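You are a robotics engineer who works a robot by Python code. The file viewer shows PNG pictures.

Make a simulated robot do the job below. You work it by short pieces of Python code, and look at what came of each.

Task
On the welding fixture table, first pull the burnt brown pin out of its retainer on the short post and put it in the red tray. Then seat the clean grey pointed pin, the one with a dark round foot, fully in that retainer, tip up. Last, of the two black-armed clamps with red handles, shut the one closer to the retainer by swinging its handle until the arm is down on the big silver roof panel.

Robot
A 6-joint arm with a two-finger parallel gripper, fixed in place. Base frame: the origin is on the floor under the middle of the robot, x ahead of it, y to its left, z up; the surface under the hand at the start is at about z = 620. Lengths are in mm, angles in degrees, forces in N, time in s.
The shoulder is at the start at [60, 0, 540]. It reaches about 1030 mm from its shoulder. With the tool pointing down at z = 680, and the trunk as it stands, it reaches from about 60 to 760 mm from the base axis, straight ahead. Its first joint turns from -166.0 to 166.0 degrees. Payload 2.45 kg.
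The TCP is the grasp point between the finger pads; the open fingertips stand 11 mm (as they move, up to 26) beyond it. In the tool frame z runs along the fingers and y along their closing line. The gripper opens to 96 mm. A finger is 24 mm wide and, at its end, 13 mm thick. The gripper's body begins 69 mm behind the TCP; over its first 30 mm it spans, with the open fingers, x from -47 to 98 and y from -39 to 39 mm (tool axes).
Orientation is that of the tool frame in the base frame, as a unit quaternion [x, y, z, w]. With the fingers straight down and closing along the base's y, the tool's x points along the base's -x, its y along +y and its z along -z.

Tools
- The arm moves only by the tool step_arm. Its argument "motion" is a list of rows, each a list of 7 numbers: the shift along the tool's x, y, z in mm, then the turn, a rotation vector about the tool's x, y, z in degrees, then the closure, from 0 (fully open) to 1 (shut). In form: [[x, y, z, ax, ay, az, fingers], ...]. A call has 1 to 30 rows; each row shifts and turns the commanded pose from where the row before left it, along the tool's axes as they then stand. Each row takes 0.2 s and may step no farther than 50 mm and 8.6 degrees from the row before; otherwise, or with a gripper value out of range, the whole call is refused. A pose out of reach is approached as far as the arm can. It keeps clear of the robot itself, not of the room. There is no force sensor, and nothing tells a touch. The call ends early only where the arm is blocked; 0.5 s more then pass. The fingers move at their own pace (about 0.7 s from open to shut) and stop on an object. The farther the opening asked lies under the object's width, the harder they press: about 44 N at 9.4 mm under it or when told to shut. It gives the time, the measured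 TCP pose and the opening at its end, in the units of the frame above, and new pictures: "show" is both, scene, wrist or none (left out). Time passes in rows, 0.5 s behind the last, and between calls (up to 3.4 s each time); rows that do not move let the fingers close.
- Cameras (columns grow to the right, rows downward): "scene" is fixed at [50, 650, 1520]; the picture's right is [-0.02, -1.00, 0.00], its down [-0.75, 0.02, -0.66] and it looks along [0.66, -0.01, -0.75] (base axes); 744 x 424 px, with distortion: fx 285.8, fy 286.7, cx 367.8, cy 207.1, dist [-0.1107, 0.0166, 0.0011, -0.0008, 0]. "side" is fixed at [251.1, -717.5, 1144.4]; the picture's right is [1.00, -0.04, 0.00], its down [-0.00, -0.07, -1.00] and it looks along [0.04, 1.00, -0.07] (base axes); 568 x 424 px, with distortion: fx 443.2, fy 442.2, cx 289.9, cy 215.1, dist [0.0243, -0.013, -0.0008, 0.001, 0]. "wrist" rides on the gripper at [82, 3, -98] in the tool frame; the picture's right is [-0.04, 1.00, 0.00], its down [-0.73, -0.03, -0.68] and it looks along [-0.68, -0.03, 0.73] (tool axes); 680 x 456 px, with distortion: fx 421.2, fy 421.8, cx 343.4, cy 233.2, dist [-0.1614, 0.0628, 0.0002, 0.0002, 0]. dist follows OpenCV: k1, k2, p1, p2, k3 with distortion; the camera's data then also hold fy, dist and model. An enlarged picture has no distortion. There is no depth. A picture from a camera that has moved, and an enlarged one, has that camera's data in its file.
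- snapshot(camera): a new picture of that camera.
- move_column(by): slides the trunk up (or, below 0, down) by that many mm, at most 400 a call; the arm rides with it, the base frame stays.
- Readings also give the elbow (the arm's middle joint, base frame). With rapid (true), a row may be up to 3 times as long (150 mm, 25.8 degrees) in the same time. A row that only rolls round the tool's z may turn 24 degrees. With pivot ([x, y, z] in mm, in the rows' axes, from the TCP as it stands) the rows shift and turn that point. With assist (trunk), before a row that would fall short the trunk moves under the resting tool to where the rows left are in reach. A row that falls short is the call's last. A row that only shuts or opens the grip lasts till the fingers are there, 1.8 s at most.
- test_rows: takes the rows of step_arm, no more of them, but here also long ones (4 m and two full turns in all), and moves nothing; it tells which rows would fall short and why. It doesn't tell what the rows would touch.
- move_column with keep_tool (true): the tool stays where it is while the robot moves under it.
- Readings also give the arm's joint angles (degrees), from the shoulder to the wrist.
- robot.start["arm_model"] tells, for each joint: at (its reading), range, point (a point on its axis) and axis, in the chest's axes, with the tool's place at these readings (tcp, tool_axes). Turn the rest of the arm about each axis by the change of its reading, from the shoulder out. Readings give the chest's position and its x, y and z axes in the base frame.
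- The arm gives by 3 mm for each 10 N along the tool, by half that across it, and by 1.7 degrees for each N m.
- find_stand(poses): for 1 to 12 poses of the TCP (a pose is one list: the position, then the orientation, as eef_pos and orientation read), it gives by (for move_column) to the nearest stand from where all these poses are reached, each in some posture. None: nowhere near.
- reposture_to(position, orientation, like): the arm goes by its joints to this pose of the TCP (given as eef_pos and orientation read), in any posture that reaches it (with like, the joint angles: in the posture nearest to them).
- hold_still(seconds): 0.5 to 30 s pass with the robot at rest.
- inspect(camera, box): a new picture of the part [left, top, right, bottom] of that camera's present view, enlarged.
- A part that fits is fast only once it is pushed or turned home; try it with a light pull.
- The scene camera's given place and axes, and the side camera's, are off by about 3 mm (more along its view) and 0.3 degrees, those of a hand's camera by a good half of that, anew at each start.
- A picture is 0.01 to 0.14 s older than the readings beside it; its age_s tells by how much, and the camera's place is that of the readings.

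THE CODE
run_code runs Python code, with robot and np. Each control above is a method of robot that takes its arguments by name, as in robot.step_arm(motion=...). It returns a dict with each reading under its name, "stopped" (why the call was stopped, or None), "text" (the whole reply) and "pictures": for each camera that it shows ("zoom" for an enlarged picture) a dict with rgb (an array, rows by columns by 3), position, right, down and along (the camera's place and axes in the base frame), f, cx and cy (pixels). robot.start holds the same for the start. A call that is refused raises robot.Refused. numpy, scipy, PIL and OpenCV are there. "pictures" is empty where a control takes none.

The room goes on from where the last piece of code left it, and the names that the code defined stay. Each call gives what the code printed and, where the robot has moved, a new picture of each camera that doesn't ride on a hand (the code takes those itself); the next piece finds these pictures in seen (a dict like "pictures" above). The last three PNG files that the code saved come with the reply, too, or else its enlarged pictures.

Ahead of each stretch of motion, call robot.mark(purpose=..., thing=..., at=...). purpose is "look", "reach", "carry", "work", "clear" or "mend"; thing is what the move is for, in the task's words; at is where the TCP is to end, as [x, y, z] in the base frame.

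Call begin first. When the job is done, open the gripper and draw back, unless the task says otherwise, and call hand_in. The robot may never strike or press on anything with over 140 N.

Request:
begin()

```text
The code runs in /workdir/runs/start0.
time: 0.0
eef_pos: [487.4, 47.3, 846.5]
orientation: [0.0, 1.0, 0.001, 0.0]
gripper_width: 96.1
joint angles: [-6.3, 2.9, 0.0, 75.6, 0.0, 101.5, 6.3]
elbow: [122.1, 9.5, 953.5]
trunk travel left (down, up): [-75.0, 75.0]
chest position: [0.6, -0.3, 539.4]
chest axes: [[1.0, 0.0, 0.0], [0.0, 1.0, -0.0001], [0.0, 0.0001, 1.0]]
at 0 s; pictures: scene, side
```

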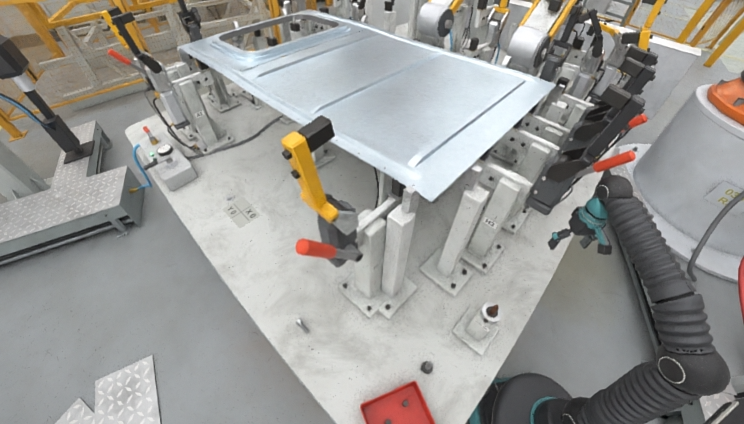

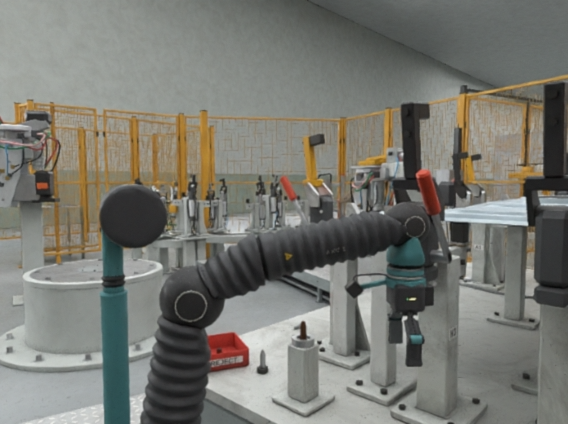

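```python
import json
print({k:(v if k not in('pictures',) else list(v.keys())) for k,v in robot.start.items()})
from PIL import Image
def save(p,name,scale=1):
    im=Image.fromarray(p['rgb'])
    if scale!=1: im=im.resize((int(im.width*scale),int(im.height*scale)),Image.LANCZOS)
    im.save(name)
w=robot.snapshot(camera='wrist')
print({k:v for k,v in w['pictures']['wrist'].items() if k!='rgb'})
save(w['pictures']['wrist'],'w0.png',1.5)
z=robot.inspect(camera='scene',box=[340,260,560,424]); save(z['pictures']['zoom'],'z1.png')
print({k:v for k,v in z['pictures']['zoom'].items() if k!='rgb'}, z['pictures']['zoom']['rgb'].shape)
z2=robot.inspect(camera='side',box=[190,300,350,424]); save(z2['pictures']['zoom'],'z2.png')
```

```text
{'stopped': None, 'text': 'time: 0.0\neef_pos: [487.4, 47.3, 846.5]\norientation: [0.0, 1.0, 0.001, 0.0]\ngripper_width: 96.1\njoint angles: [-6.3, 2.9, 0.0, 75.6, 0.0, 101.5, 6.3]\nelbow: [122.1, 9.5, 953.5]\ntrunk travel left (down, up): [-75.0, 75.0]\nchest position: [0.6, -0.3, 539.4]\nchest axes: [[1.0, 0.0, 0.0], [0.0, 1.0, -0.0001], [0.0, 0.0001, 1.0]]', 'time': 0.0, 'eef_pos': [487.4, 47.3, 846.5], 'orientation': [0.0, 1.0, 0.001, 0.0], 'gripper_width': 96.1, 'joint angles': [-6.3, 2.9, 0.0, 75.6, 0.0, 101.5, 6.3], 'elbow': [122.1, 9.5, 953.5], 'trunk travel left (down, up)': [-75.0, 75.0], 'chest position': [0.6, -0.3, 539.4], 'chest axes': [[1.0, 0.0, 0.0], [0.0, 1.0, -0.0001], [0.0, 0.0001, 1.0]], 'pictures': ['scene', 'wrist', 'side'], 'arm_model': {'at': [-6.33, 2.92, 0.0, 75.57, 0.0, 101.51, 6.33], 'range': [[-164.0, 164.0], [-84.0, 118.0], [0.0, 0.0], [2.0, 147.0], [-164.0, 164.0], [-115.0, 115.0], [-172.0, 172.0]], 'point': [[60.0, 0.0, -174.9], [60.0, -0.1, 0.1], [66.3, 0.6, 124.7], [120.8, 6.7, 413.5], [232.5, 19.0, 477.3], [486.8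, 47.3, 529.4], [486.8, 47.3, 459.4]], 'axis': [[0.0, 0.0001, -1.0], [-0.1103, 0.9939, 0.0001], [0.0, 0.0, 0.0], [-0.1103, 0.9939, 0.0001], [0.9739, 0.1081, 0.1997], [-0.1103, 0.9939, 0.0], [0.0001, 0.0, -1.0]], 'slides': [False, False, False, False, False, False, False], 'tcp': [486.8, 47.3, 307.8], 'tool_axes': [[-1.0, 0.0, -0.0001], [0.0, 1.0, 0.0], [0.0001, 0.0, -1.0]]}}
{'position': array([403.8,  49.8, 946. ]), 'right': array([ 0.0397,  0.9992, -0.0011]), 'down': array([ 0.733 , -0.0284,  0.6797]), 'along': array([ 0.6791, -0.0278, -0.7335]), 'f': 421.2, 'cx': 343.4, 'cy': 233.2, 'fy': 421.8, 'dist': array([-0.1614,  0.0628,  0.0002,  0.0002,  0.    ]), 'model': 'radial', 'age_s': 0.038}
{'position': array([  50.,  650., 1520.]), 'right': array([-0.0203, -0.9998,  0.    ]), 'down': array([-0.7543,  0.0153, -0.6564]), 'along': array([ 0.6563, -0.0133, -0.7544]), 'f': 632.7, 'cx': 163.6, 'cy': -117.2, 'age_s': 0.074} (423, 744, 3)
at 0 s; pictures: w0.png, z1.png, z2.png
```

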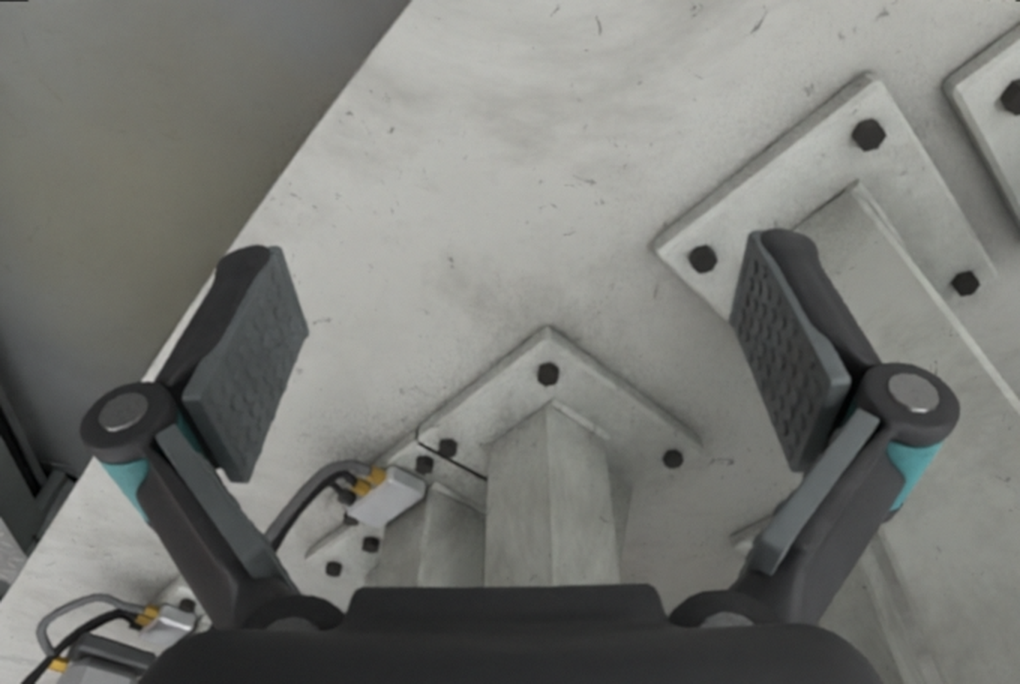

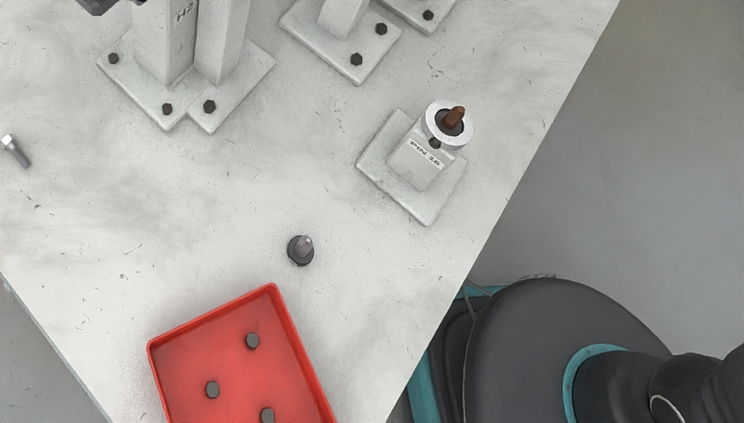

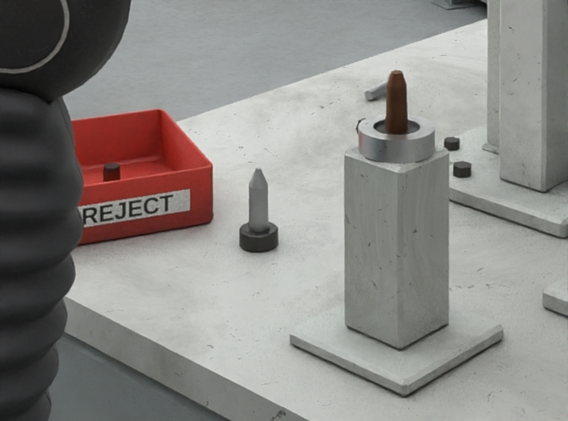

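```python
import cv2
from scipy.spatial.transform import Rotation as R
def ray(p,u,v):
    fx=p['f']; fy=p.get('fy',fx)
    if p.get('dist') is not None:
        K=np.array([[fx,0,p['cx']],[0,fy,p['cy']],[0,0,1.]])
        x,y=cv2.undistortPointsIter(np.array([[[u,v]]],float),K,np.array(p['dist'],float),None,None,(3,100,1e-10))[0,0]
    else:
        x=(u-p['cx'])/fx; y=(v-p['cy'])/fy
    d=np.array(p['right'])*x+np.array(p['down'])*y+np.array(p['along'])
    return np.array(p['position'],float), d/np.linalg.norm(d)
def proj(p,X):
    X=np.array(X,float)-p['position']
    c=np.array([X@p['right'],X@p['down'],X@p['along']])
    x,y=c[0]/c[2],c[1]/c[2]
    if p.get('dist') is not None:
        k1,k2,p1,p2,k3=p['dist']; r2=x*x+y*y; s=1+k1*r2+k2*r2*r2+k3*r2**3
        x,y=x*s+2*p1*x*y+p2*(r2+2*x*x), y*s+p1*(r2+2*y*y)+2*p2*x*y
    return np.array([p['f']*x+p['cx'],p.get('fy',p['f'])*y+p['cy']])
def tri(*obs):
    A=np.zeros((3,3));b=np.zeros(3);rs=[]
    for p,u,v in obs:
        o,d=ray(p,u,v); M=np.eye(3)-np.outer(d,d); A+=M;b+=M@o; rs.append((o,M))
    X=np.linalg.solve(A,b)
    return X,[round(float(np.linalg.norm(M@(X-o))),1) for o,M in rs]
def onz(p,u,v,z):
    o,d=ray(p,u,v); return o+d*(z-o[2])/d[2]
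def zoom(cam,box,name=None):
    p=robot.inspect(camera=cam,box=box)['pictures']['zoom']
    if name: save(p,name)
    return p
np.set_printoptions(precision=1,suppress=True)
A1=zoom('scene',[440,285,530,360],'a1.png')
A2=zoom('side',[256,312,351,383],'a2.png')
A3=zoom('scene',[385,345,470,395],'a3.png')
for p in (A1,A2,A3): print(p['f'],p['rgb'].shape)
```

```text
1430.1 (423, 744, 3)
2632.8 (421, 568, 3)
2062.7 (423, 744, 3)
at 0 s; pictures: a1.png, a2.png, a3.png
```

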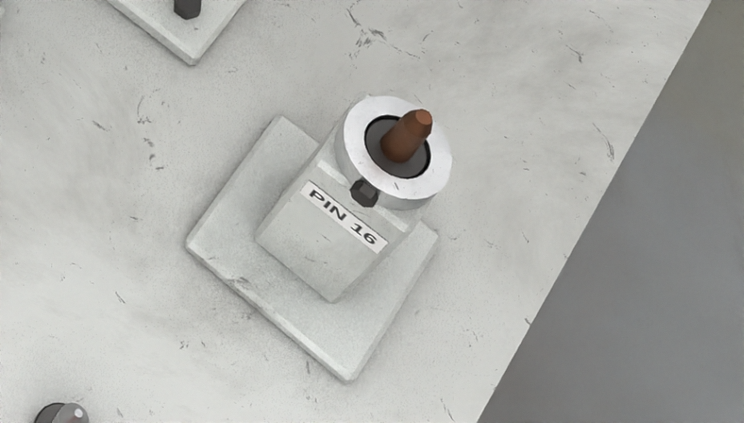

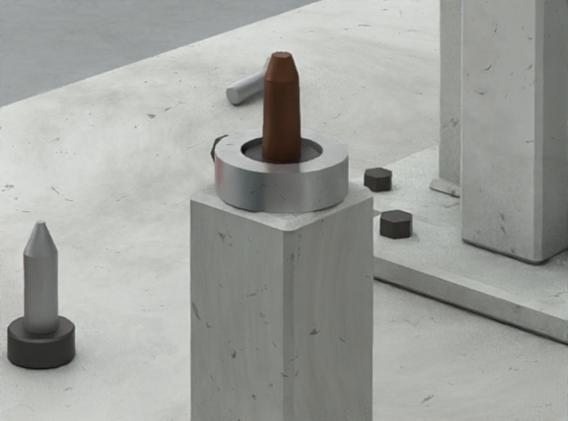

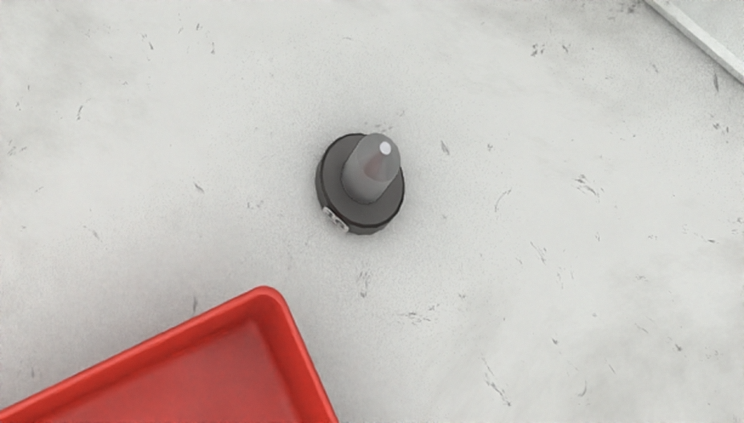

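```python
print('brown tip',tri((A1,423.5,117),(A2,281.5,54)))
print('ring top centre',tri((A1,398,146.5),(A2,282,151)))
print('grey tip',tri((A3,385,147.5),(A2,41,222)))
print('grey foot top',tri((A3,362,180),(A2,41,326)))
B1=zoom('scene',[500,60,680,240],'b1.png')
B2=zoom('side',[370,70,568,290],'b2.png')
B3=zoom('scene',[100,0,660,270],'b3.png')
```

```text
brown tip (array([321.5, 310.6, 817.7]), [3.7, 3.7])
ring top centre (array([321.6, 309.9, 778.4]), [3.8, 3.8])
grey tip (array([221.2, 477.9, 687.1]), [4.0, 4.0])
grey foot top (array([220.8, 478.2, 637.3]), [4.3, 4.3])
at 0 s; pictures: b1.png, b2.png, b3.png
```

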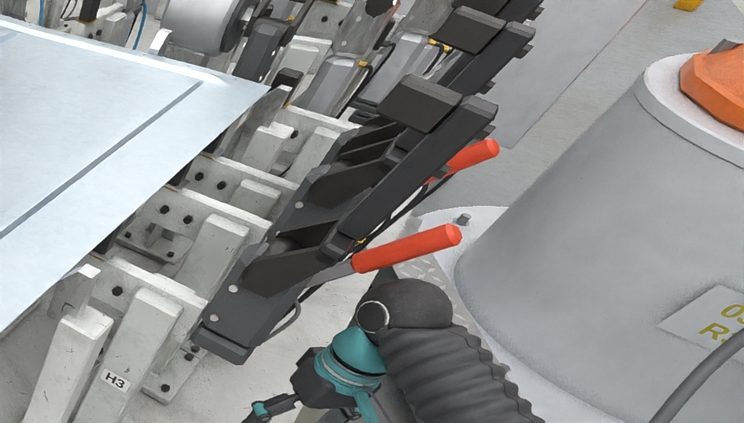

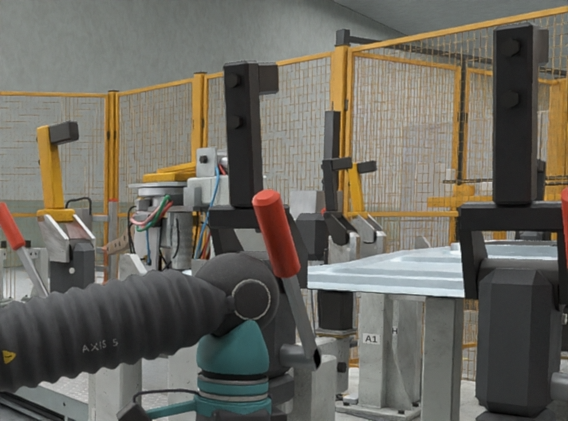

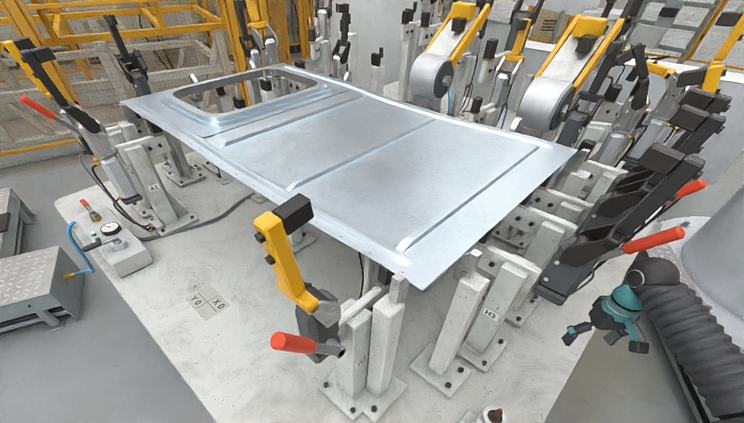

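```python
C1=zoom('scene',[525,120,645,215],'c1.png')
C2=zoom('side',[385,160,475,260],'c2.png')
C3=zoom('side',[380,90,480,190],'c3.png')
for p in (C1,C2,C3): print(p['f'],p['rgb'].shape)
```

```text
1124.2 (423, 744, 3)
1865.2 (421, 568, 3)
1868.3 (421, 568, 3)
at 0 s; pictures: c1.png, c2.png, c3.png
```

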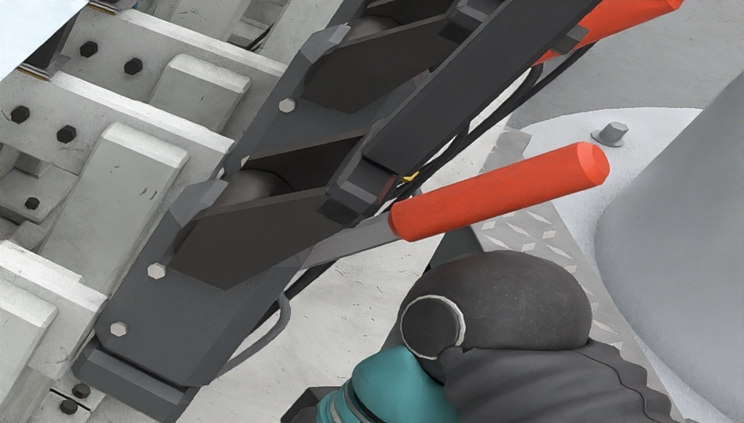

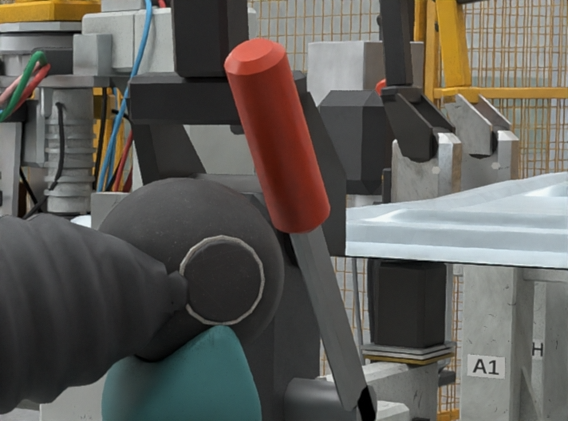

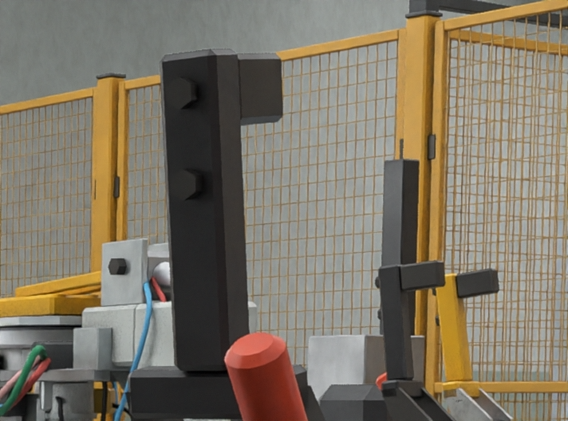

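```python
T1=tri((C1,594,163),(C2,253,52));print('handle tip',T1)
T2=tri((C1,402,220),(C2,303,220));print('grip base',T2)
D1=zoom('scene',[275,110,385,275],'d1.png')
D2=zoom('side',[270,125,350,235],'d2.png')
D3=zoom('side',[488,70,568,330],'d3.png')
```

```text
handle tip (array([ 508.9,   38.7, 1161.3]), [2.7, 2.7])
grip base (array([ 544.6,   72.7, 1091.5]), [1.3, 1.3])
at 0 s; pictures: d1.png, d2.png, d3.png
```

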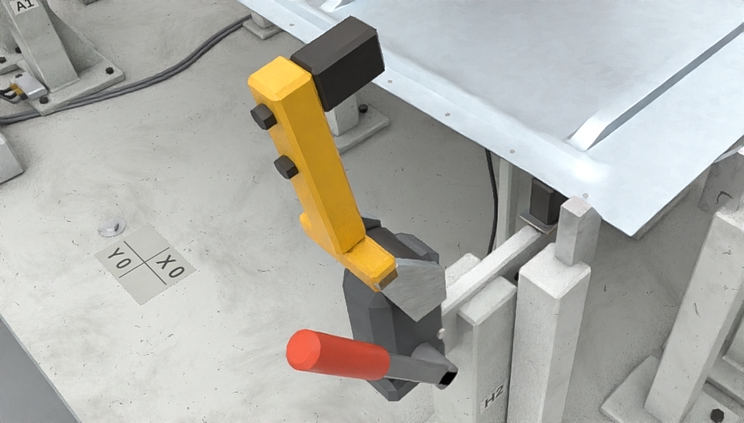

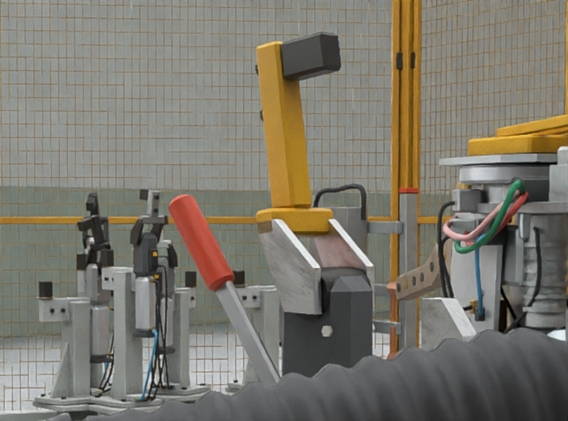

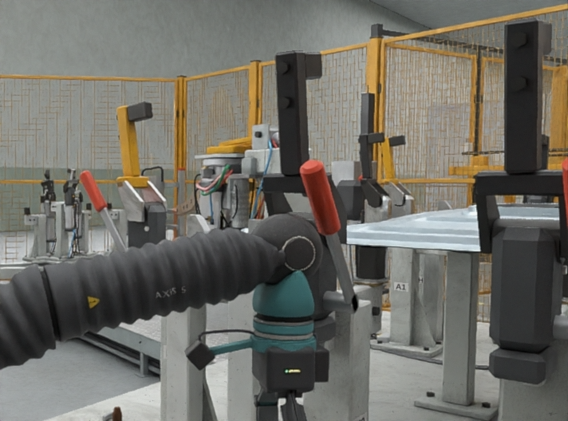

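```python
E1=zoom('scene',[560,60,670,160],'e1.png')
E2=zoom('side',[370,200,490,330],'e2.png')
E3=zoom('scene',[440,150,620,300],'e3.png')
for p in (E1,E2,E3): print(p['f'],p['rgb'].shape)
```

```text
971.9 (423, 744, 3)
1436.0 (421, 568, 3)
728.0 (423, 744, 3)
at 0 s; pictures: e1.png, e2.png, e3.png
```

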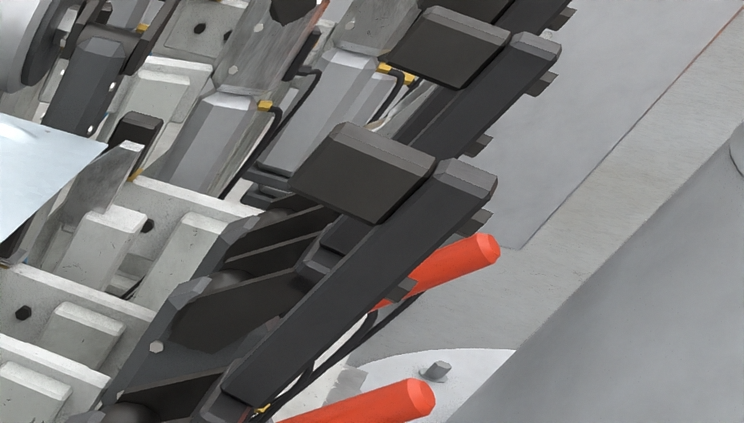

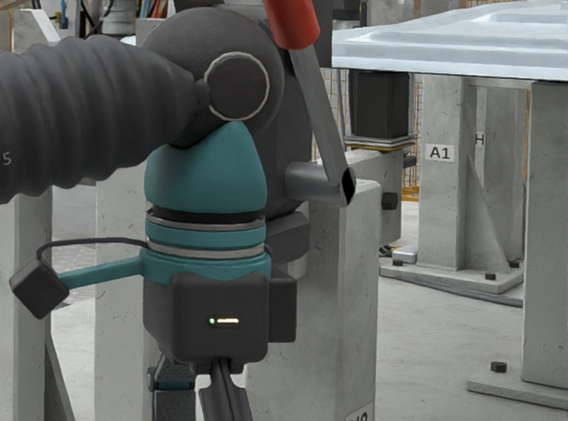

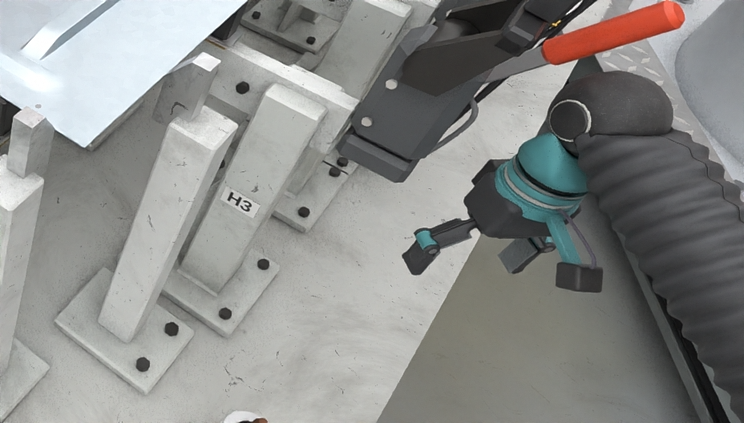

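```python
print('arm top',tri((E1,467,177),(C3,200,55)))
print('arm base',tri((C1,392,165),(C3,205,368)))
print('2nd arm top',tri((E1,537,47),(D3,525,22)))
print('2nd handle vs side handle',tri((E1,487,248),(C2,253,52)))
# table directions from base plate of the post
for uv in [(281,115),(186,246),(347,379),(438,233)]:
    print(onz(A1,*uv,630))
print('edge',onz(A1,710,0,620),onz(A1,478,422,620))
Z=z['pictures']['zoom']; Z2=z2['pictures']['zoom']
print('tray corner',tri((Z,273,285),(Z2,212,164)),tri((Z,149,344),(Z2,161,110)))
print('panel corner',tri((E3,85,149),(C2,346,250)))
# wrist check
for nm,p in (('E2',E2),('E3',E3),('C1',C1),('C2',C2)):
    print(nm,proj(p,[487.4,47.3,1068.5]),proj(p,[487.4,47.3,846.5]))
```

```text
arm top (array([ 510.7,  119.9, 1293.8]), [1.5, 1.5])
arm base (array([ 519. ,  133.6, 1153.7]), [2.8, 2.8])
2nd arm top (array([ 678.9,  -49.9, 1292.5]), [2.0, 2.0])
2nd handle vs side handle (array([ 527.9,   44.5, 1199.9]), [38.9, 38.9])
[392.2 309.8 630. ]
[315.1 386.8 630. ]
[242.4 312.2 630. ]
[319.4 234.8 630. ]
edge [468.1  -3.2 620. ] [221.6 241.7 620. ]
tray corner (array([180.2, 523. , 674. ]), [5.1, 5.1]) (array([127.1, 664.8, 673. ]), [3.6, 3.6])
panel corner (array([640.9, 440.3, 989.5]), [89.1, 89.1])
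E2 [209.7  87.1] [202.2 487.3]
E3 [600.8 112.4] [459.  254.7]
C1 [480.1 314.6] [261.2 534.4]
C2 [187.  281.7] [177.3 801.5]
at 0 s; pictures: none, as the robot has not moved
```

```python
ea=np.array([1,1,0])/2**.5; eb=np.array([1,-1,0])/2**.5; ez=np.array([0,0,1.])
def ab(X): X=np.array(X); return np.array([X@ea,X@eb,X[2]])
def W(a,b,z): return ea*a+eb*b+ez*z
def onb(p,u,v,b):
    o,d=ray(p,u,v); return o+d*(b-o@eb)/(d@eb)
def ona(p,u,v,a):
    o,d=ray(p,u,v); return o+d*(a-o@ea)/(d@ea)
print('handle pivot',ab(onb(E2,348,186,338)))
print('H3 left post foot',ab(onz(E3,128,343,632)),'H3 foot',ab(onz(E3,217,293,632)))
print('H2 posts foot',ab(onz(Z,218,85,632)),ab(onz(Z,167,88,632)))
print('clamp post foot',ab(onz(w['pictures']['wrist'],551/1.5,402/1.5,632)))
print('clamp body lower corners',ab(onb(C1,72,365,240)),ab(onb(C1,180,420,240)))
F1=zoom('scene',[340,360,460,424],'f1.png')
S=robot.start['pictures']['scene']
for uv in [(414,381),(361,404)]: print('tray',onz(S,*uv,674))
for uv in [(252,340),(212,389),(268,415)]: print('tray thing',onz(Z,*uv,640))
print('tray side',onz(Z,337,422,674),onz(Z,170,422,674))

def Rdown(yaw):  # tool down, yawed about base z from the start orientation
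    return R.from_euler('z',yaw,degrees=True)*R.from_quat([0,1,0,0])
cmd={'p':np.array(robot.start['eef_pos'],float),'R':Rdown(0),'g':0.0}
def rows_from(poses):
    p,Rr=cmd['p'].copy(),cmd['R']; rows=[]
    for (q,Rq,g) in poses:
        d=Rr.inv().apply(q-p); rv=(Rr.inv()*Rq).as_rotvec(degrees=True)
        rows.append([*map(float,d),*map(float,rv),float(g)]); p,Rr=np.array(q,float),Rq
    return rows
from scipy.interpolate import CubicSpline, PchipInterpolator
from scipy.spatial.transform import Slerp
def plan(wps,step=35,rstep=7,ease=True):
    """wps: list of (pos,R,g); smooth path from the commanded pose"""
    P=np.array([cmd['p']]+[np.array(x[0],float) for x in wps]); Rs=R.concatenate([cmd['R']]+[x[1] for x in wps]); G=[cmd['g']]+[x[2] for x in wps]
    seg=[max(np.linalg.norm(P[i+1]-P[i])/step,np.degrees((Rs[i].inv()*Rs[i+1]).magnitude())/rstep,1e-3) for i in range(len(wps))]
    s=np.r_[0,np.cumsum(seg)]
    cs=PchipInterpolator(s,P); sl=Slerp(s,Rs)
    n=int(np.ceil(s[-1]+(1 if ease and s[-1]>1.5 else 0)))
    wgt=np.ones(n)
    if ease and n>2: wgt[0]=wgt[-1]=0.5
    t=np.cumsum(wgt)/wgt.sum()*s[-1]; t[-1]=s[-1]
    return [(cs(x),sl(min(x,s[-1])),np.interp(x,s,G)) for x in t]
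last={}
def run(poses,show='none',**kw):
    rows=rows_from(poses)
    r=robot.step_arm(motion=rows,show=show,**kw)
    cmd['p'],cmd['R'],cmd['g']=np.array(poses[-1][0],float),poses[-1][1],poses[-1][2]
    last['r']=r
    e=np.array(r['eef_pos'])-cmd['p']; er=(R.from_quat(r['orientation'])*cmd['R'].inv()).as_rotvec(degrees=True)
    print('t',r['time'],'pos',r['eef_pos'],'err',e,'rot err',np.round(er,2),'w',r['gripper_width'],'stopped',r['stopped'],'J',r['joint angles'])
    return r
def test(poses):
    r=robot.test_rows(motion=rows_from(poses)); print(r['text']); return r
pl=plan([(W(358,235,848),Rdown(14),0.1),(W(375,110,868),Rdown(34),0.3),(W(420,8,885),Rdown(45),0.45)])
for q in pl: print(ab(q[0]))
test(pl)
```

```text
handle pivot [ 499.8  338.  1002.5]
H3 left post foot [610.2  92.9 632. ] H3 foot [562.9 243.8 632. ]
H2 posts foot [702.8 -93.5 632. ] [ 753.2 -148.2  632. ]
clamp post foot [572.7 484.7 632. ]
clamp body lower corners [536.2 240.  962.4] [466.  240.  963.4]
tray [176.5 525.  674. ]
tray [126.3 665.4 674. ]
tray thing [127.6 548.3 640. ]
tray thing [ 85.3 596.7 640. ]
tray thing [ 62.4 538.6 640. ]
tray side [ 55.1 473.4 674. ] [ 58.5 643.3 674. ]
[372.1 295.7 846.6]
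[362.8 264.5 847.1]
[357.9 234.1 848. ]
[357.5 203.2 850.9]
[360.8 171.2 856.3]
[367.  139.4 862.5]
[375.3 109.1 868.2]
[385.4  79.8 873. ]
[397.6  50.6 877.9]
[411.9  22.  882.6]
[420.   8. 885.]
every row is in reach
at 0 s; pictures: scene, side, f1.png
```

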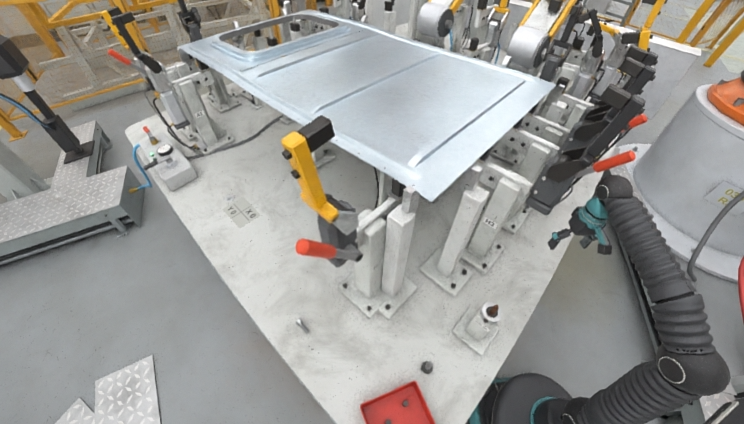

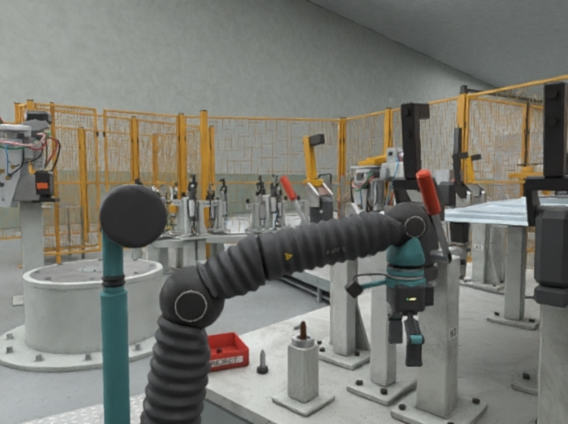

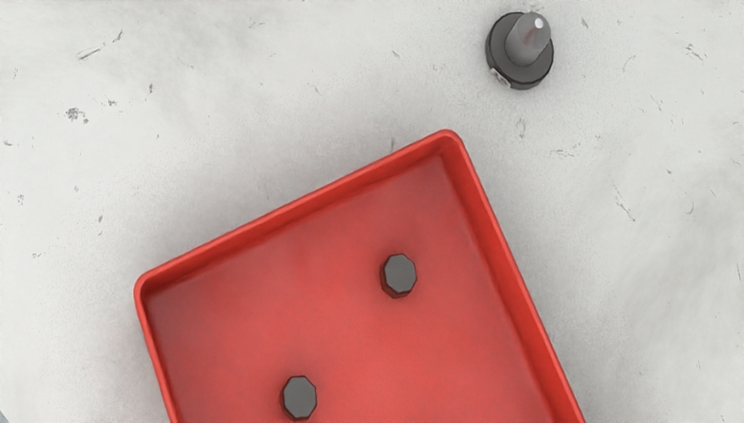

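```python
pl=plan([(W(358,235,848),Rdown(14),0.1),(W(372,120,866),Rdown(34),0.3),(W(410,30,880),Rdown(45),0.45)])
robot.mark(purpose='reach',thing='burnt brown pin',at=[float(x) for x in pl[-1][0]])
r=run(pl,show='wrist')
V1=r['pictures']['wrist']; r1=r; save(V1,'v1.png',1.5)
print(proj(V1,[321.5,310.3,817.7]),proj(V1,[321.5,310.3,778.4]))
```

```text
t 3.0 pos [311.5, 269.3, 880.0] err [ 0.4  0.6 -0. ] rot err [-0.2 -0.2  0. ] w 57.6 stopped None J [-47.1, -4.2, 0.0, 78.2, -0.2, 106.0, 2.1]
[388.9 184.8] [383.1 142. ]
at 3 s; pictures: scene, side, v1.png
```

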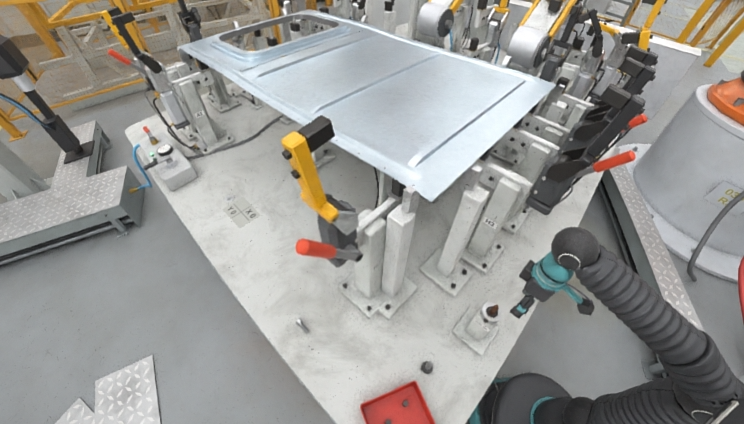

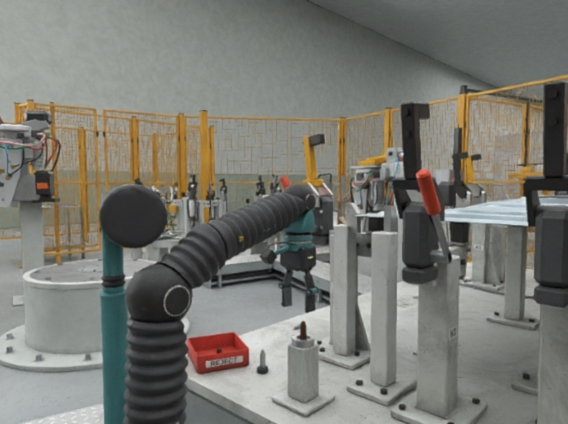

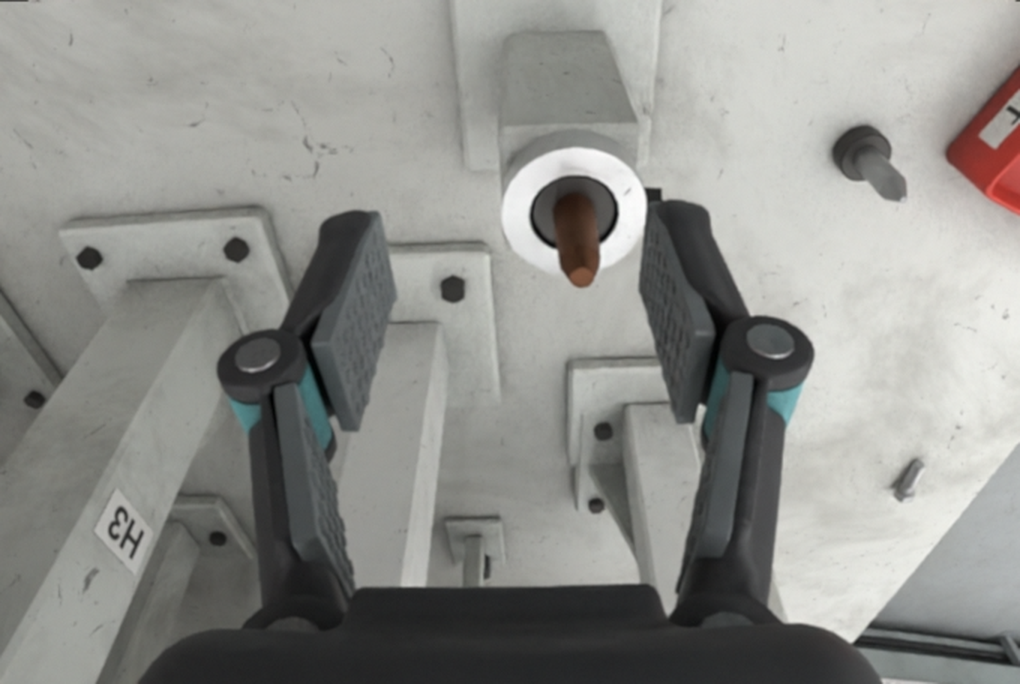

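```python
G1=zoom('wrist',[310,80,460,200],'g1.png'); G1r=robot.snapshot(camera='wrist')
G2=zoom('wrist',[530,70,630,150],'g2.png')
G3=zoom('side',[370,160,480,300],'g3.png')
for p in (G1,G2,G3): print(p['f'],p['rgb'].shape,p['position'])
print(G1r['text'])
```

```text
1534.3 (455, 680, 3) [249.3 215.  978.4]
2090.7 (455, 680, 3) [249.3 215.  978.4]
1332.5 (421, 568, 3) [ 251.1 -717.5 1144.4]
taken
at 3 s; pictures: g1.png, g2.png, g3.png
```

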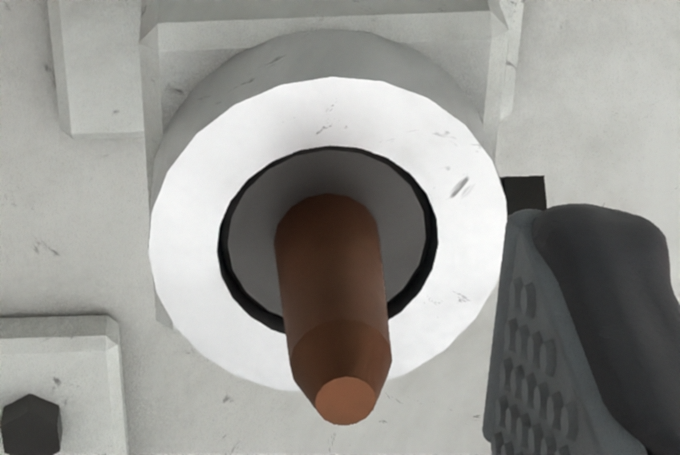

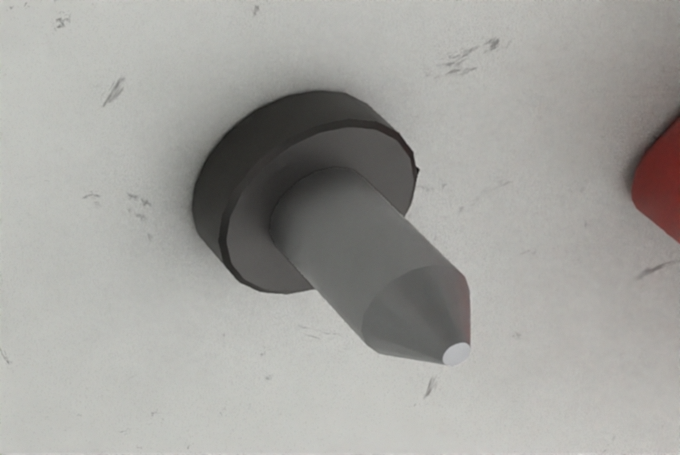

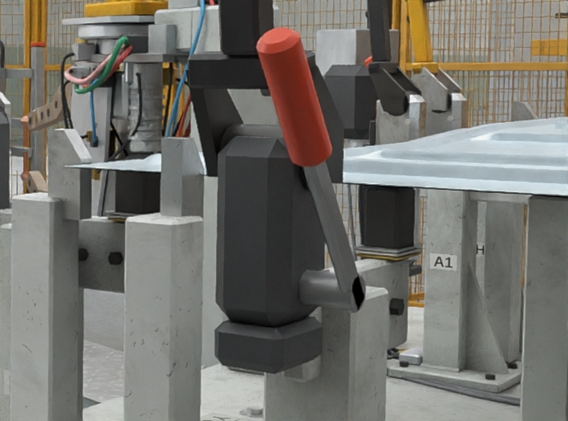

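```python
from scipy.ndimage import map_coordinates, gaussian_filter
from scipy.optimize import least_squares
np.set_printoptions(precision=2,suppress=True)
def edge_pts(p,C,r0,sign,angs,half=2.0,minc=15,chan=None):
    im=p['rgb'].astype(float); im=im.mean(2) if chan is None else im[...,chan]
    out=[]
    rr=np.linspace(r0-half,r0+half,81)
    for a in np.radians(angs):
        d=ea*np.cos(a)+eb*np.sin(a)
        uv=np.array([proj(p,C+d*x) for x in rr])
        if uv.min()<1 or uv[:,0].max()>im.shape[1]-2 or uv[:,1].max()>im.shape[0]-2: continue
        v=map_coordinates(im,[uv[:,1],uv[:,0]],order=1)
        g=np.gradient(gaussian_filter(v,2))*sign; i=int(np.argmax(g))
        if 4<i<76 and (v[min(i+8,80)]-v[max(i-8,0)])*sign>minc: out.append(uv[i])
    return np.array(out)
def fitc(sets,C0,r0s,fixz=None):
    # sets: list of (p,pts,radius index)
    RR=[(np.array([ray(p,*uv)[1] for uv in pts]),np.array(p['position']),k) for p,pts,k in sets]
    def res(x):
        zz=x[2] if fixz is None else fixz; o=[]
        for D,O,k in RR:
            X=O+D*((zz-O[2])/D[:,2])[:,None]
            o.append(np.hypot(X[:,0]-x[0],X[:,1]-x[1])-x[3+k])
        return np.concatenate(o+[[1e-3*(x[2]-C0[2])]])
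    s=least_squares(res,[*C0,*r0s],loss='soft_l1',f_scale=0.15)
    if fixz is not None: s.x[2]=fixz
    return s.x,float(np.median(abs(s.fun)))
def draw(p,ptsl,name):
    im=p['rgb'].copy()
    for pts in ptsl:
        for u,v in pts: cv2.circle(im,(int(round(u)),int(round(v))),1,(0,255,0),-1)
    Image.fromarray(im).save(name)
C0=onz(G1,328,243,778.4); print(C0)
i1=edge_pts(G1,C0,16.5,+1,np.arange(40,321,4),minc=80); o1=edge_pts(G1,C0,27,-1,np.arange(30,331,4))
print(fitc([(G1,i1,0),(G1,o1,1)],C0,[16.5,27],fixz=778.4))
draw(G1,[i1,o1],'d.png')
print('tip',tri((G1,345.5,400.5),(A2,281.5,54)),tri((G1,345.5,400.5),(A1,423.5,117)))
print('grey tip',tri((G2,456,354),(A2,41,222)),tri((G2,456,354),(A3,385,147.5)))
```

```text
[321.72 310.46 778.4 ]
(array([322.32, 310.84, 778.4 ,  16.26,  26.42]), 0.04777240536490268)
tip (array([323.43, 310.31, 818.31]), [1.7, 1.7]) (array([320.02, 310.2 , 816.95]), [2.0, 2.0])
grey tip (array([224.29, 474.62, 689.31]), [1.0, 1.0]) (array([220.3 , 477.8 , 684.75]), [2.7, 2.7])
at 3 s; pictures: d.png
```

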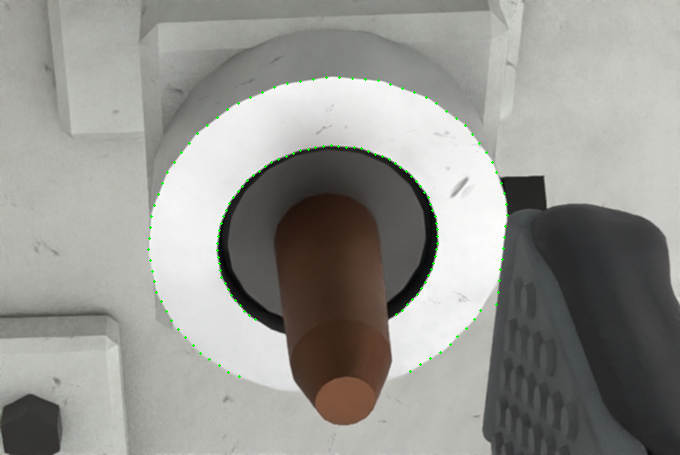

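```python
pl=plan([(np.array([322.3,310.8,838]),Rdown(45),0.58)],step=25)
robot.mark(purpose='reach',thing='burnt brown pin',at=[322.3,310.8,838])
r=run(pl,show='wrist'); r2=r
V2=r['pictures']['wrist']; save(V2,'v2.png',1.5)
c=proj(V2,[322.3,310.8,778.4]); print(c)
H1=zoom('wrist',[int(c[0]-100),int(c[1]-65),int(c[0]+100),int(c[1]+85)],'h1.png')
```

```text
t 5.0 pos [323.6, 310.6, 839.9] err [ 1.3 -0.2  1.9] rot err [-0.21 -0.09  0.03] w 40.6 stopped None J [-49.8, -0.6, 0.0, 80.8, -0.1, 100.0, 4.7]
[343.7  118.14]
at 5 s; pictures: scene, side, v2.png, h1.png
```

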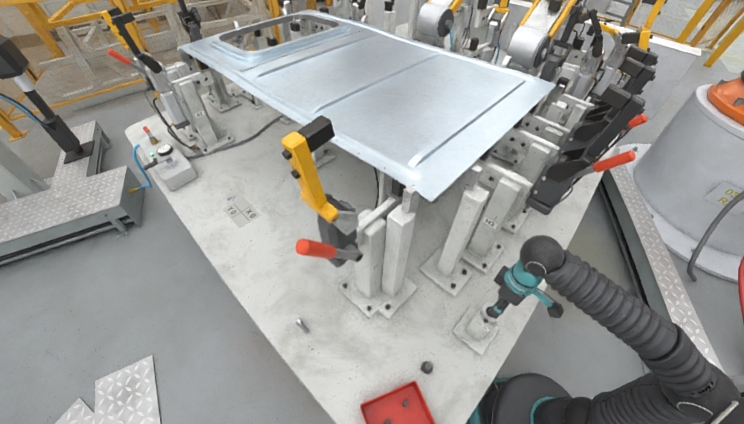

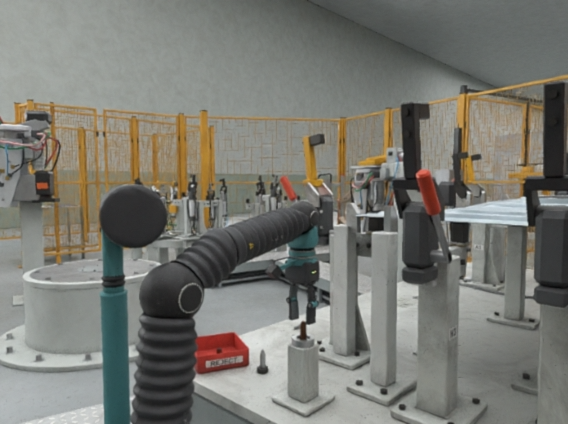

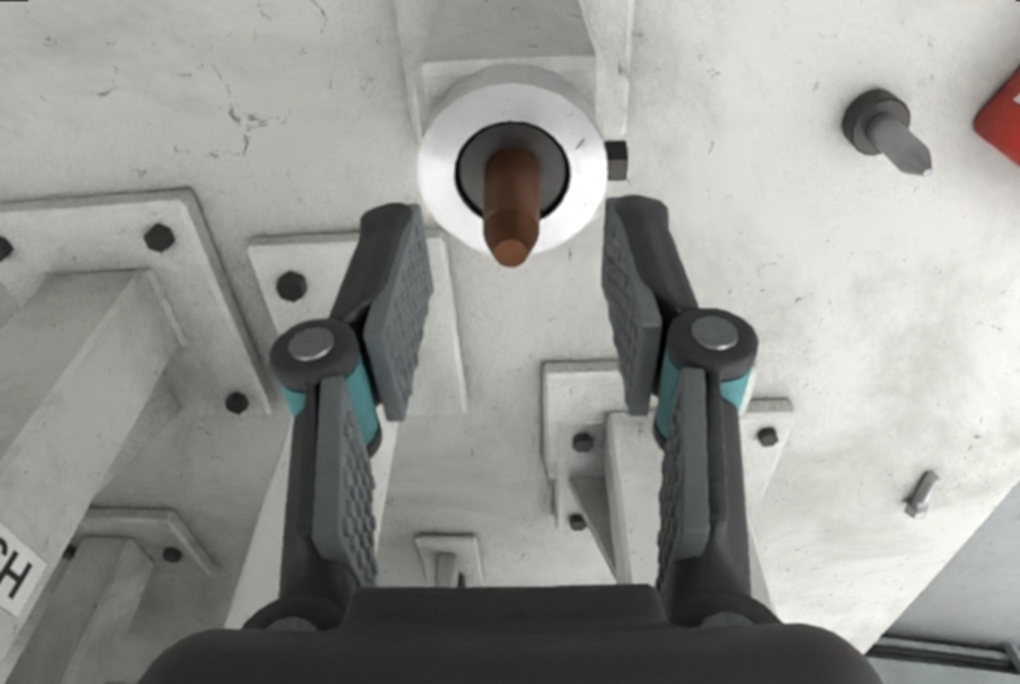

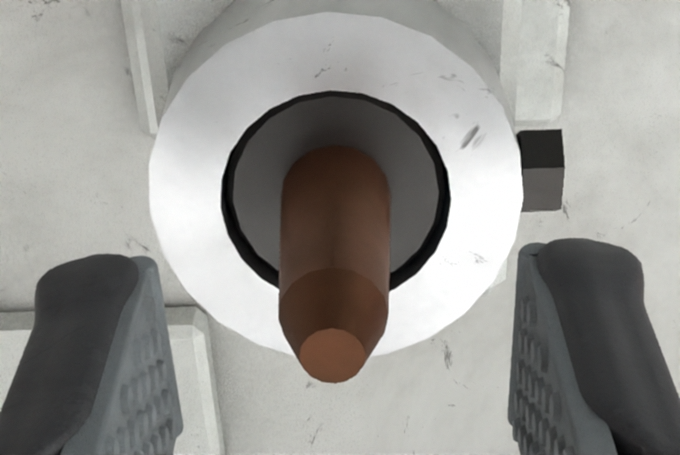

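```python
C0=onz(H1,336,200,778.4); print(C0)
i2=edge_pts(H1,C0,16.3,+1,np.arange(40,321,4),minc=80); o2=edge_pts(H1,C0,26.4,-1,np.arange(20,341,4))
print(fitc([(H1,i2,0),(H1,o2,1)],C0,[16.5,27],fixz=778.4))
print(fitc([(G1,i1,0),(G1,o1,1),(H1,i2,0),(H1,o2,1)],C0,[16.5,27]))
print('tip',tri((G1,345.5,400.5),(H1,332,355)))
print(H1['position'],V2['position'],V2['along'],V2['right'])
H2=zoom('wrist',[220,110,470,300],'h2.png')
H3=zoom('side',[270,285,340,355],'h3.png')
H4=zoom('wrist',[540,45,640,125],'h4.png')
print(r2['text'])
```

```text
[322.31 309.64 778.4 ]
(array([322.78, 309.92, 778.4 ,  16.15,  26.27]), 0.04705641638931368)
(array([320.27, 307.91, 784.35,  15.67,  25.5 ]), 0.1678483971114728)
tip (array([318.87, 306.16, 824.33]), [0.0, 0.0])
[262.  255.2 937.8] [262.  255.2 937.8] [ 0.5   0.46 -0.74] [-0.68  0.73 -0.  ]
time: 5.0
eef_pos: [323.6, 310.6, 839.9]
orientation: [-0.383, 0.924, -0.002, 0.0]
gripper_width: 40.6
joint angles: [-49.8, -0.6, 0.0, 80.8, -0.1, 100.0, 4.7]
elbow: [82.6, 29.5, 956.4]
joints allow a turn about the tool's z of: [160.0, -170.0]
trunk travel left (down, up): [-75.0, 75.0]
chest position: [0.6, -0.3, 539.4]
chest axes: [[1.0, 0.0, 0.0], [0.0, 1.0, -0.0002], [0.0, 0.0002, 1.0]]
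at 5 s; pictures: h2.png, h3.png, h4.png
```

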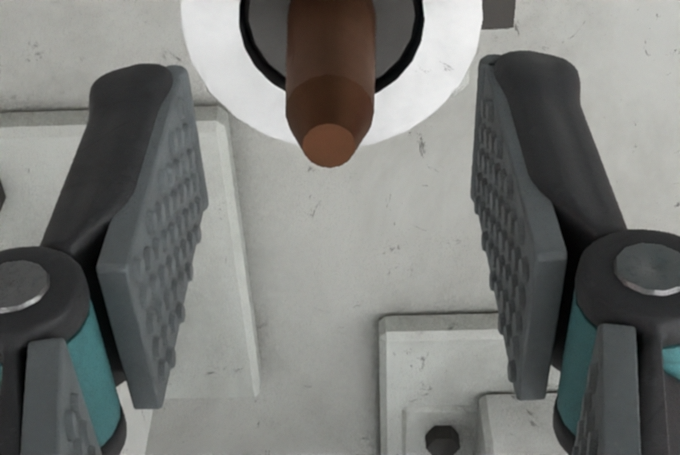

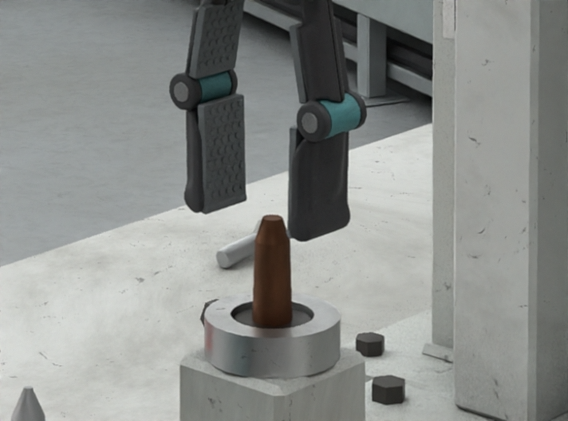

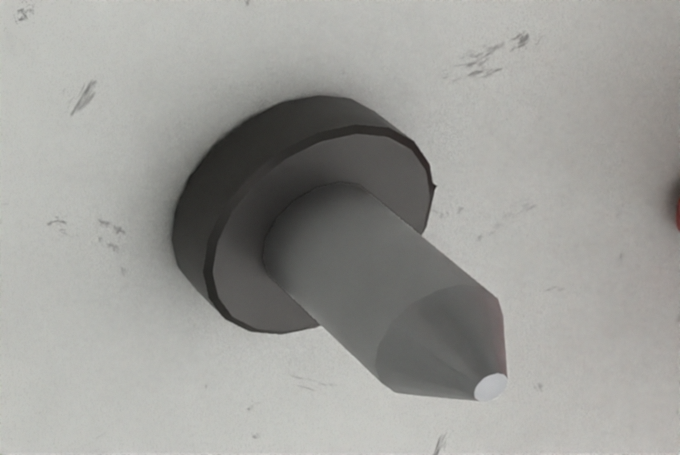

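```python
def totool(p,r):
    Rt=R.from_quat(r['orientation']); q=dict(p)
    q['position']=Rt.inv().apply(np.array(p['position'])-np.array(r['eef_pos']))
    for k in('right','down','along'): q[k]=Rt.inv().apply(p[k])
    return q
H2t=totool(H2,r2); print(H2t['position'],H2t['along']*100,H2t['right']*100)
def ony(p,u,v,y):
    o,d=ray(p,u,v); return o+d*(y-o[1])/d[1]
pairs=[((180,67),(485,57)),((125,269),(536,260)),((162,406),(516,398)),((207,203),(471,195))]
for dy in (-1,0,0.5,1,2):
    print(dy,[ (ony(H2t,*l,-20.6+dy)[[0,2]],ony(H2t,*rr,20.6+dy)[[0,2]]) for l,rr in pairs])
for zz in (774,778.4,782):
    x,_=fitc([(H1,i2,0),(H1,o2,1)],C0,[16.5,27],fixz=zz)
    print(zz,x,R.from_quat(r2['orientation']).inv().apply(x[:3]-r2['eef_pos']))
Image.fromarray(H2['rgb']).resize((1360,910),Image.LANCZOS).save('h2b.png')
Image.fromarray(H3['rgb'][60:400,150:400]).resize((750,1020),Image.LANCZOS).save('h3b.png')
```

```text
[ 82.88   4.06 -97.79] [-67.82  -2.52  73.44] [-3.96 99.92 -0.23]
-1 [(array([ 9.85, 32.23]), array([23.8 ,  7.13])), (array([ 12.91, -16.58]), array([ 25.48, -31.7 ])), (array([-11.37, -15.23]), array([  6.04, -30.74])), (array([-18.32,  36.16]), array([ 0.43, 11.18]))]
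0 [(array([12.7 , 27.16]), array([19.99, 13.88])), (array([ 15.64, -19.74]), array([ 21.79, -27.45])), (array([ -7.7 , -18.45]), array([  1.09, -26.42])), (array([-14.38,  30.94]), array([-4.88, 18.19]))]
0.5 [(array([14.12, 24.63]), array([18.09, 17.26])), (array([ 17.  , -21.33]), array([ 19.94, -25.32])), (array([ -5.86, -20.06]), array([ -1.38, -24.27])), (array([-12.41,  28.33]), array([-7.53, 21.7 ]))]
1 [(array([15.54, 22.1 ]), array([16.19, 20.63])), (array([ 18.36, -22.91]), array([ 18.09, -23.2 ])), (array([ -4.03, -21.67]), array([ -3.86, -22.11])), (array([-10.43,  25.73]), array([-10.18,  25.2 ]))]
2 [(array([18.39, 17.03]), array([12.39, 27.39])), (array([ 21.09, -26.07]), array([ 14.4 , -18.94])), (array([ -0.36, -24.88]), array([ -8.8 , -17.79])), (array([-6.49, 20.51]), array([-15.49,  32.22]))]
774 [324.46 311.43 774.    16.6   26.99] [-1.29  0.23 65.9 ]
778.4 [322.78 309.92 778.4   16.15  26.27] [ 0.97  0.33 61.5 ]
782 [321.41 308.69 782.    15.79  25.67] [ 2.82  0.41 57.9 ]
at 5 s; pictures: h2b.png, h3b.png
```

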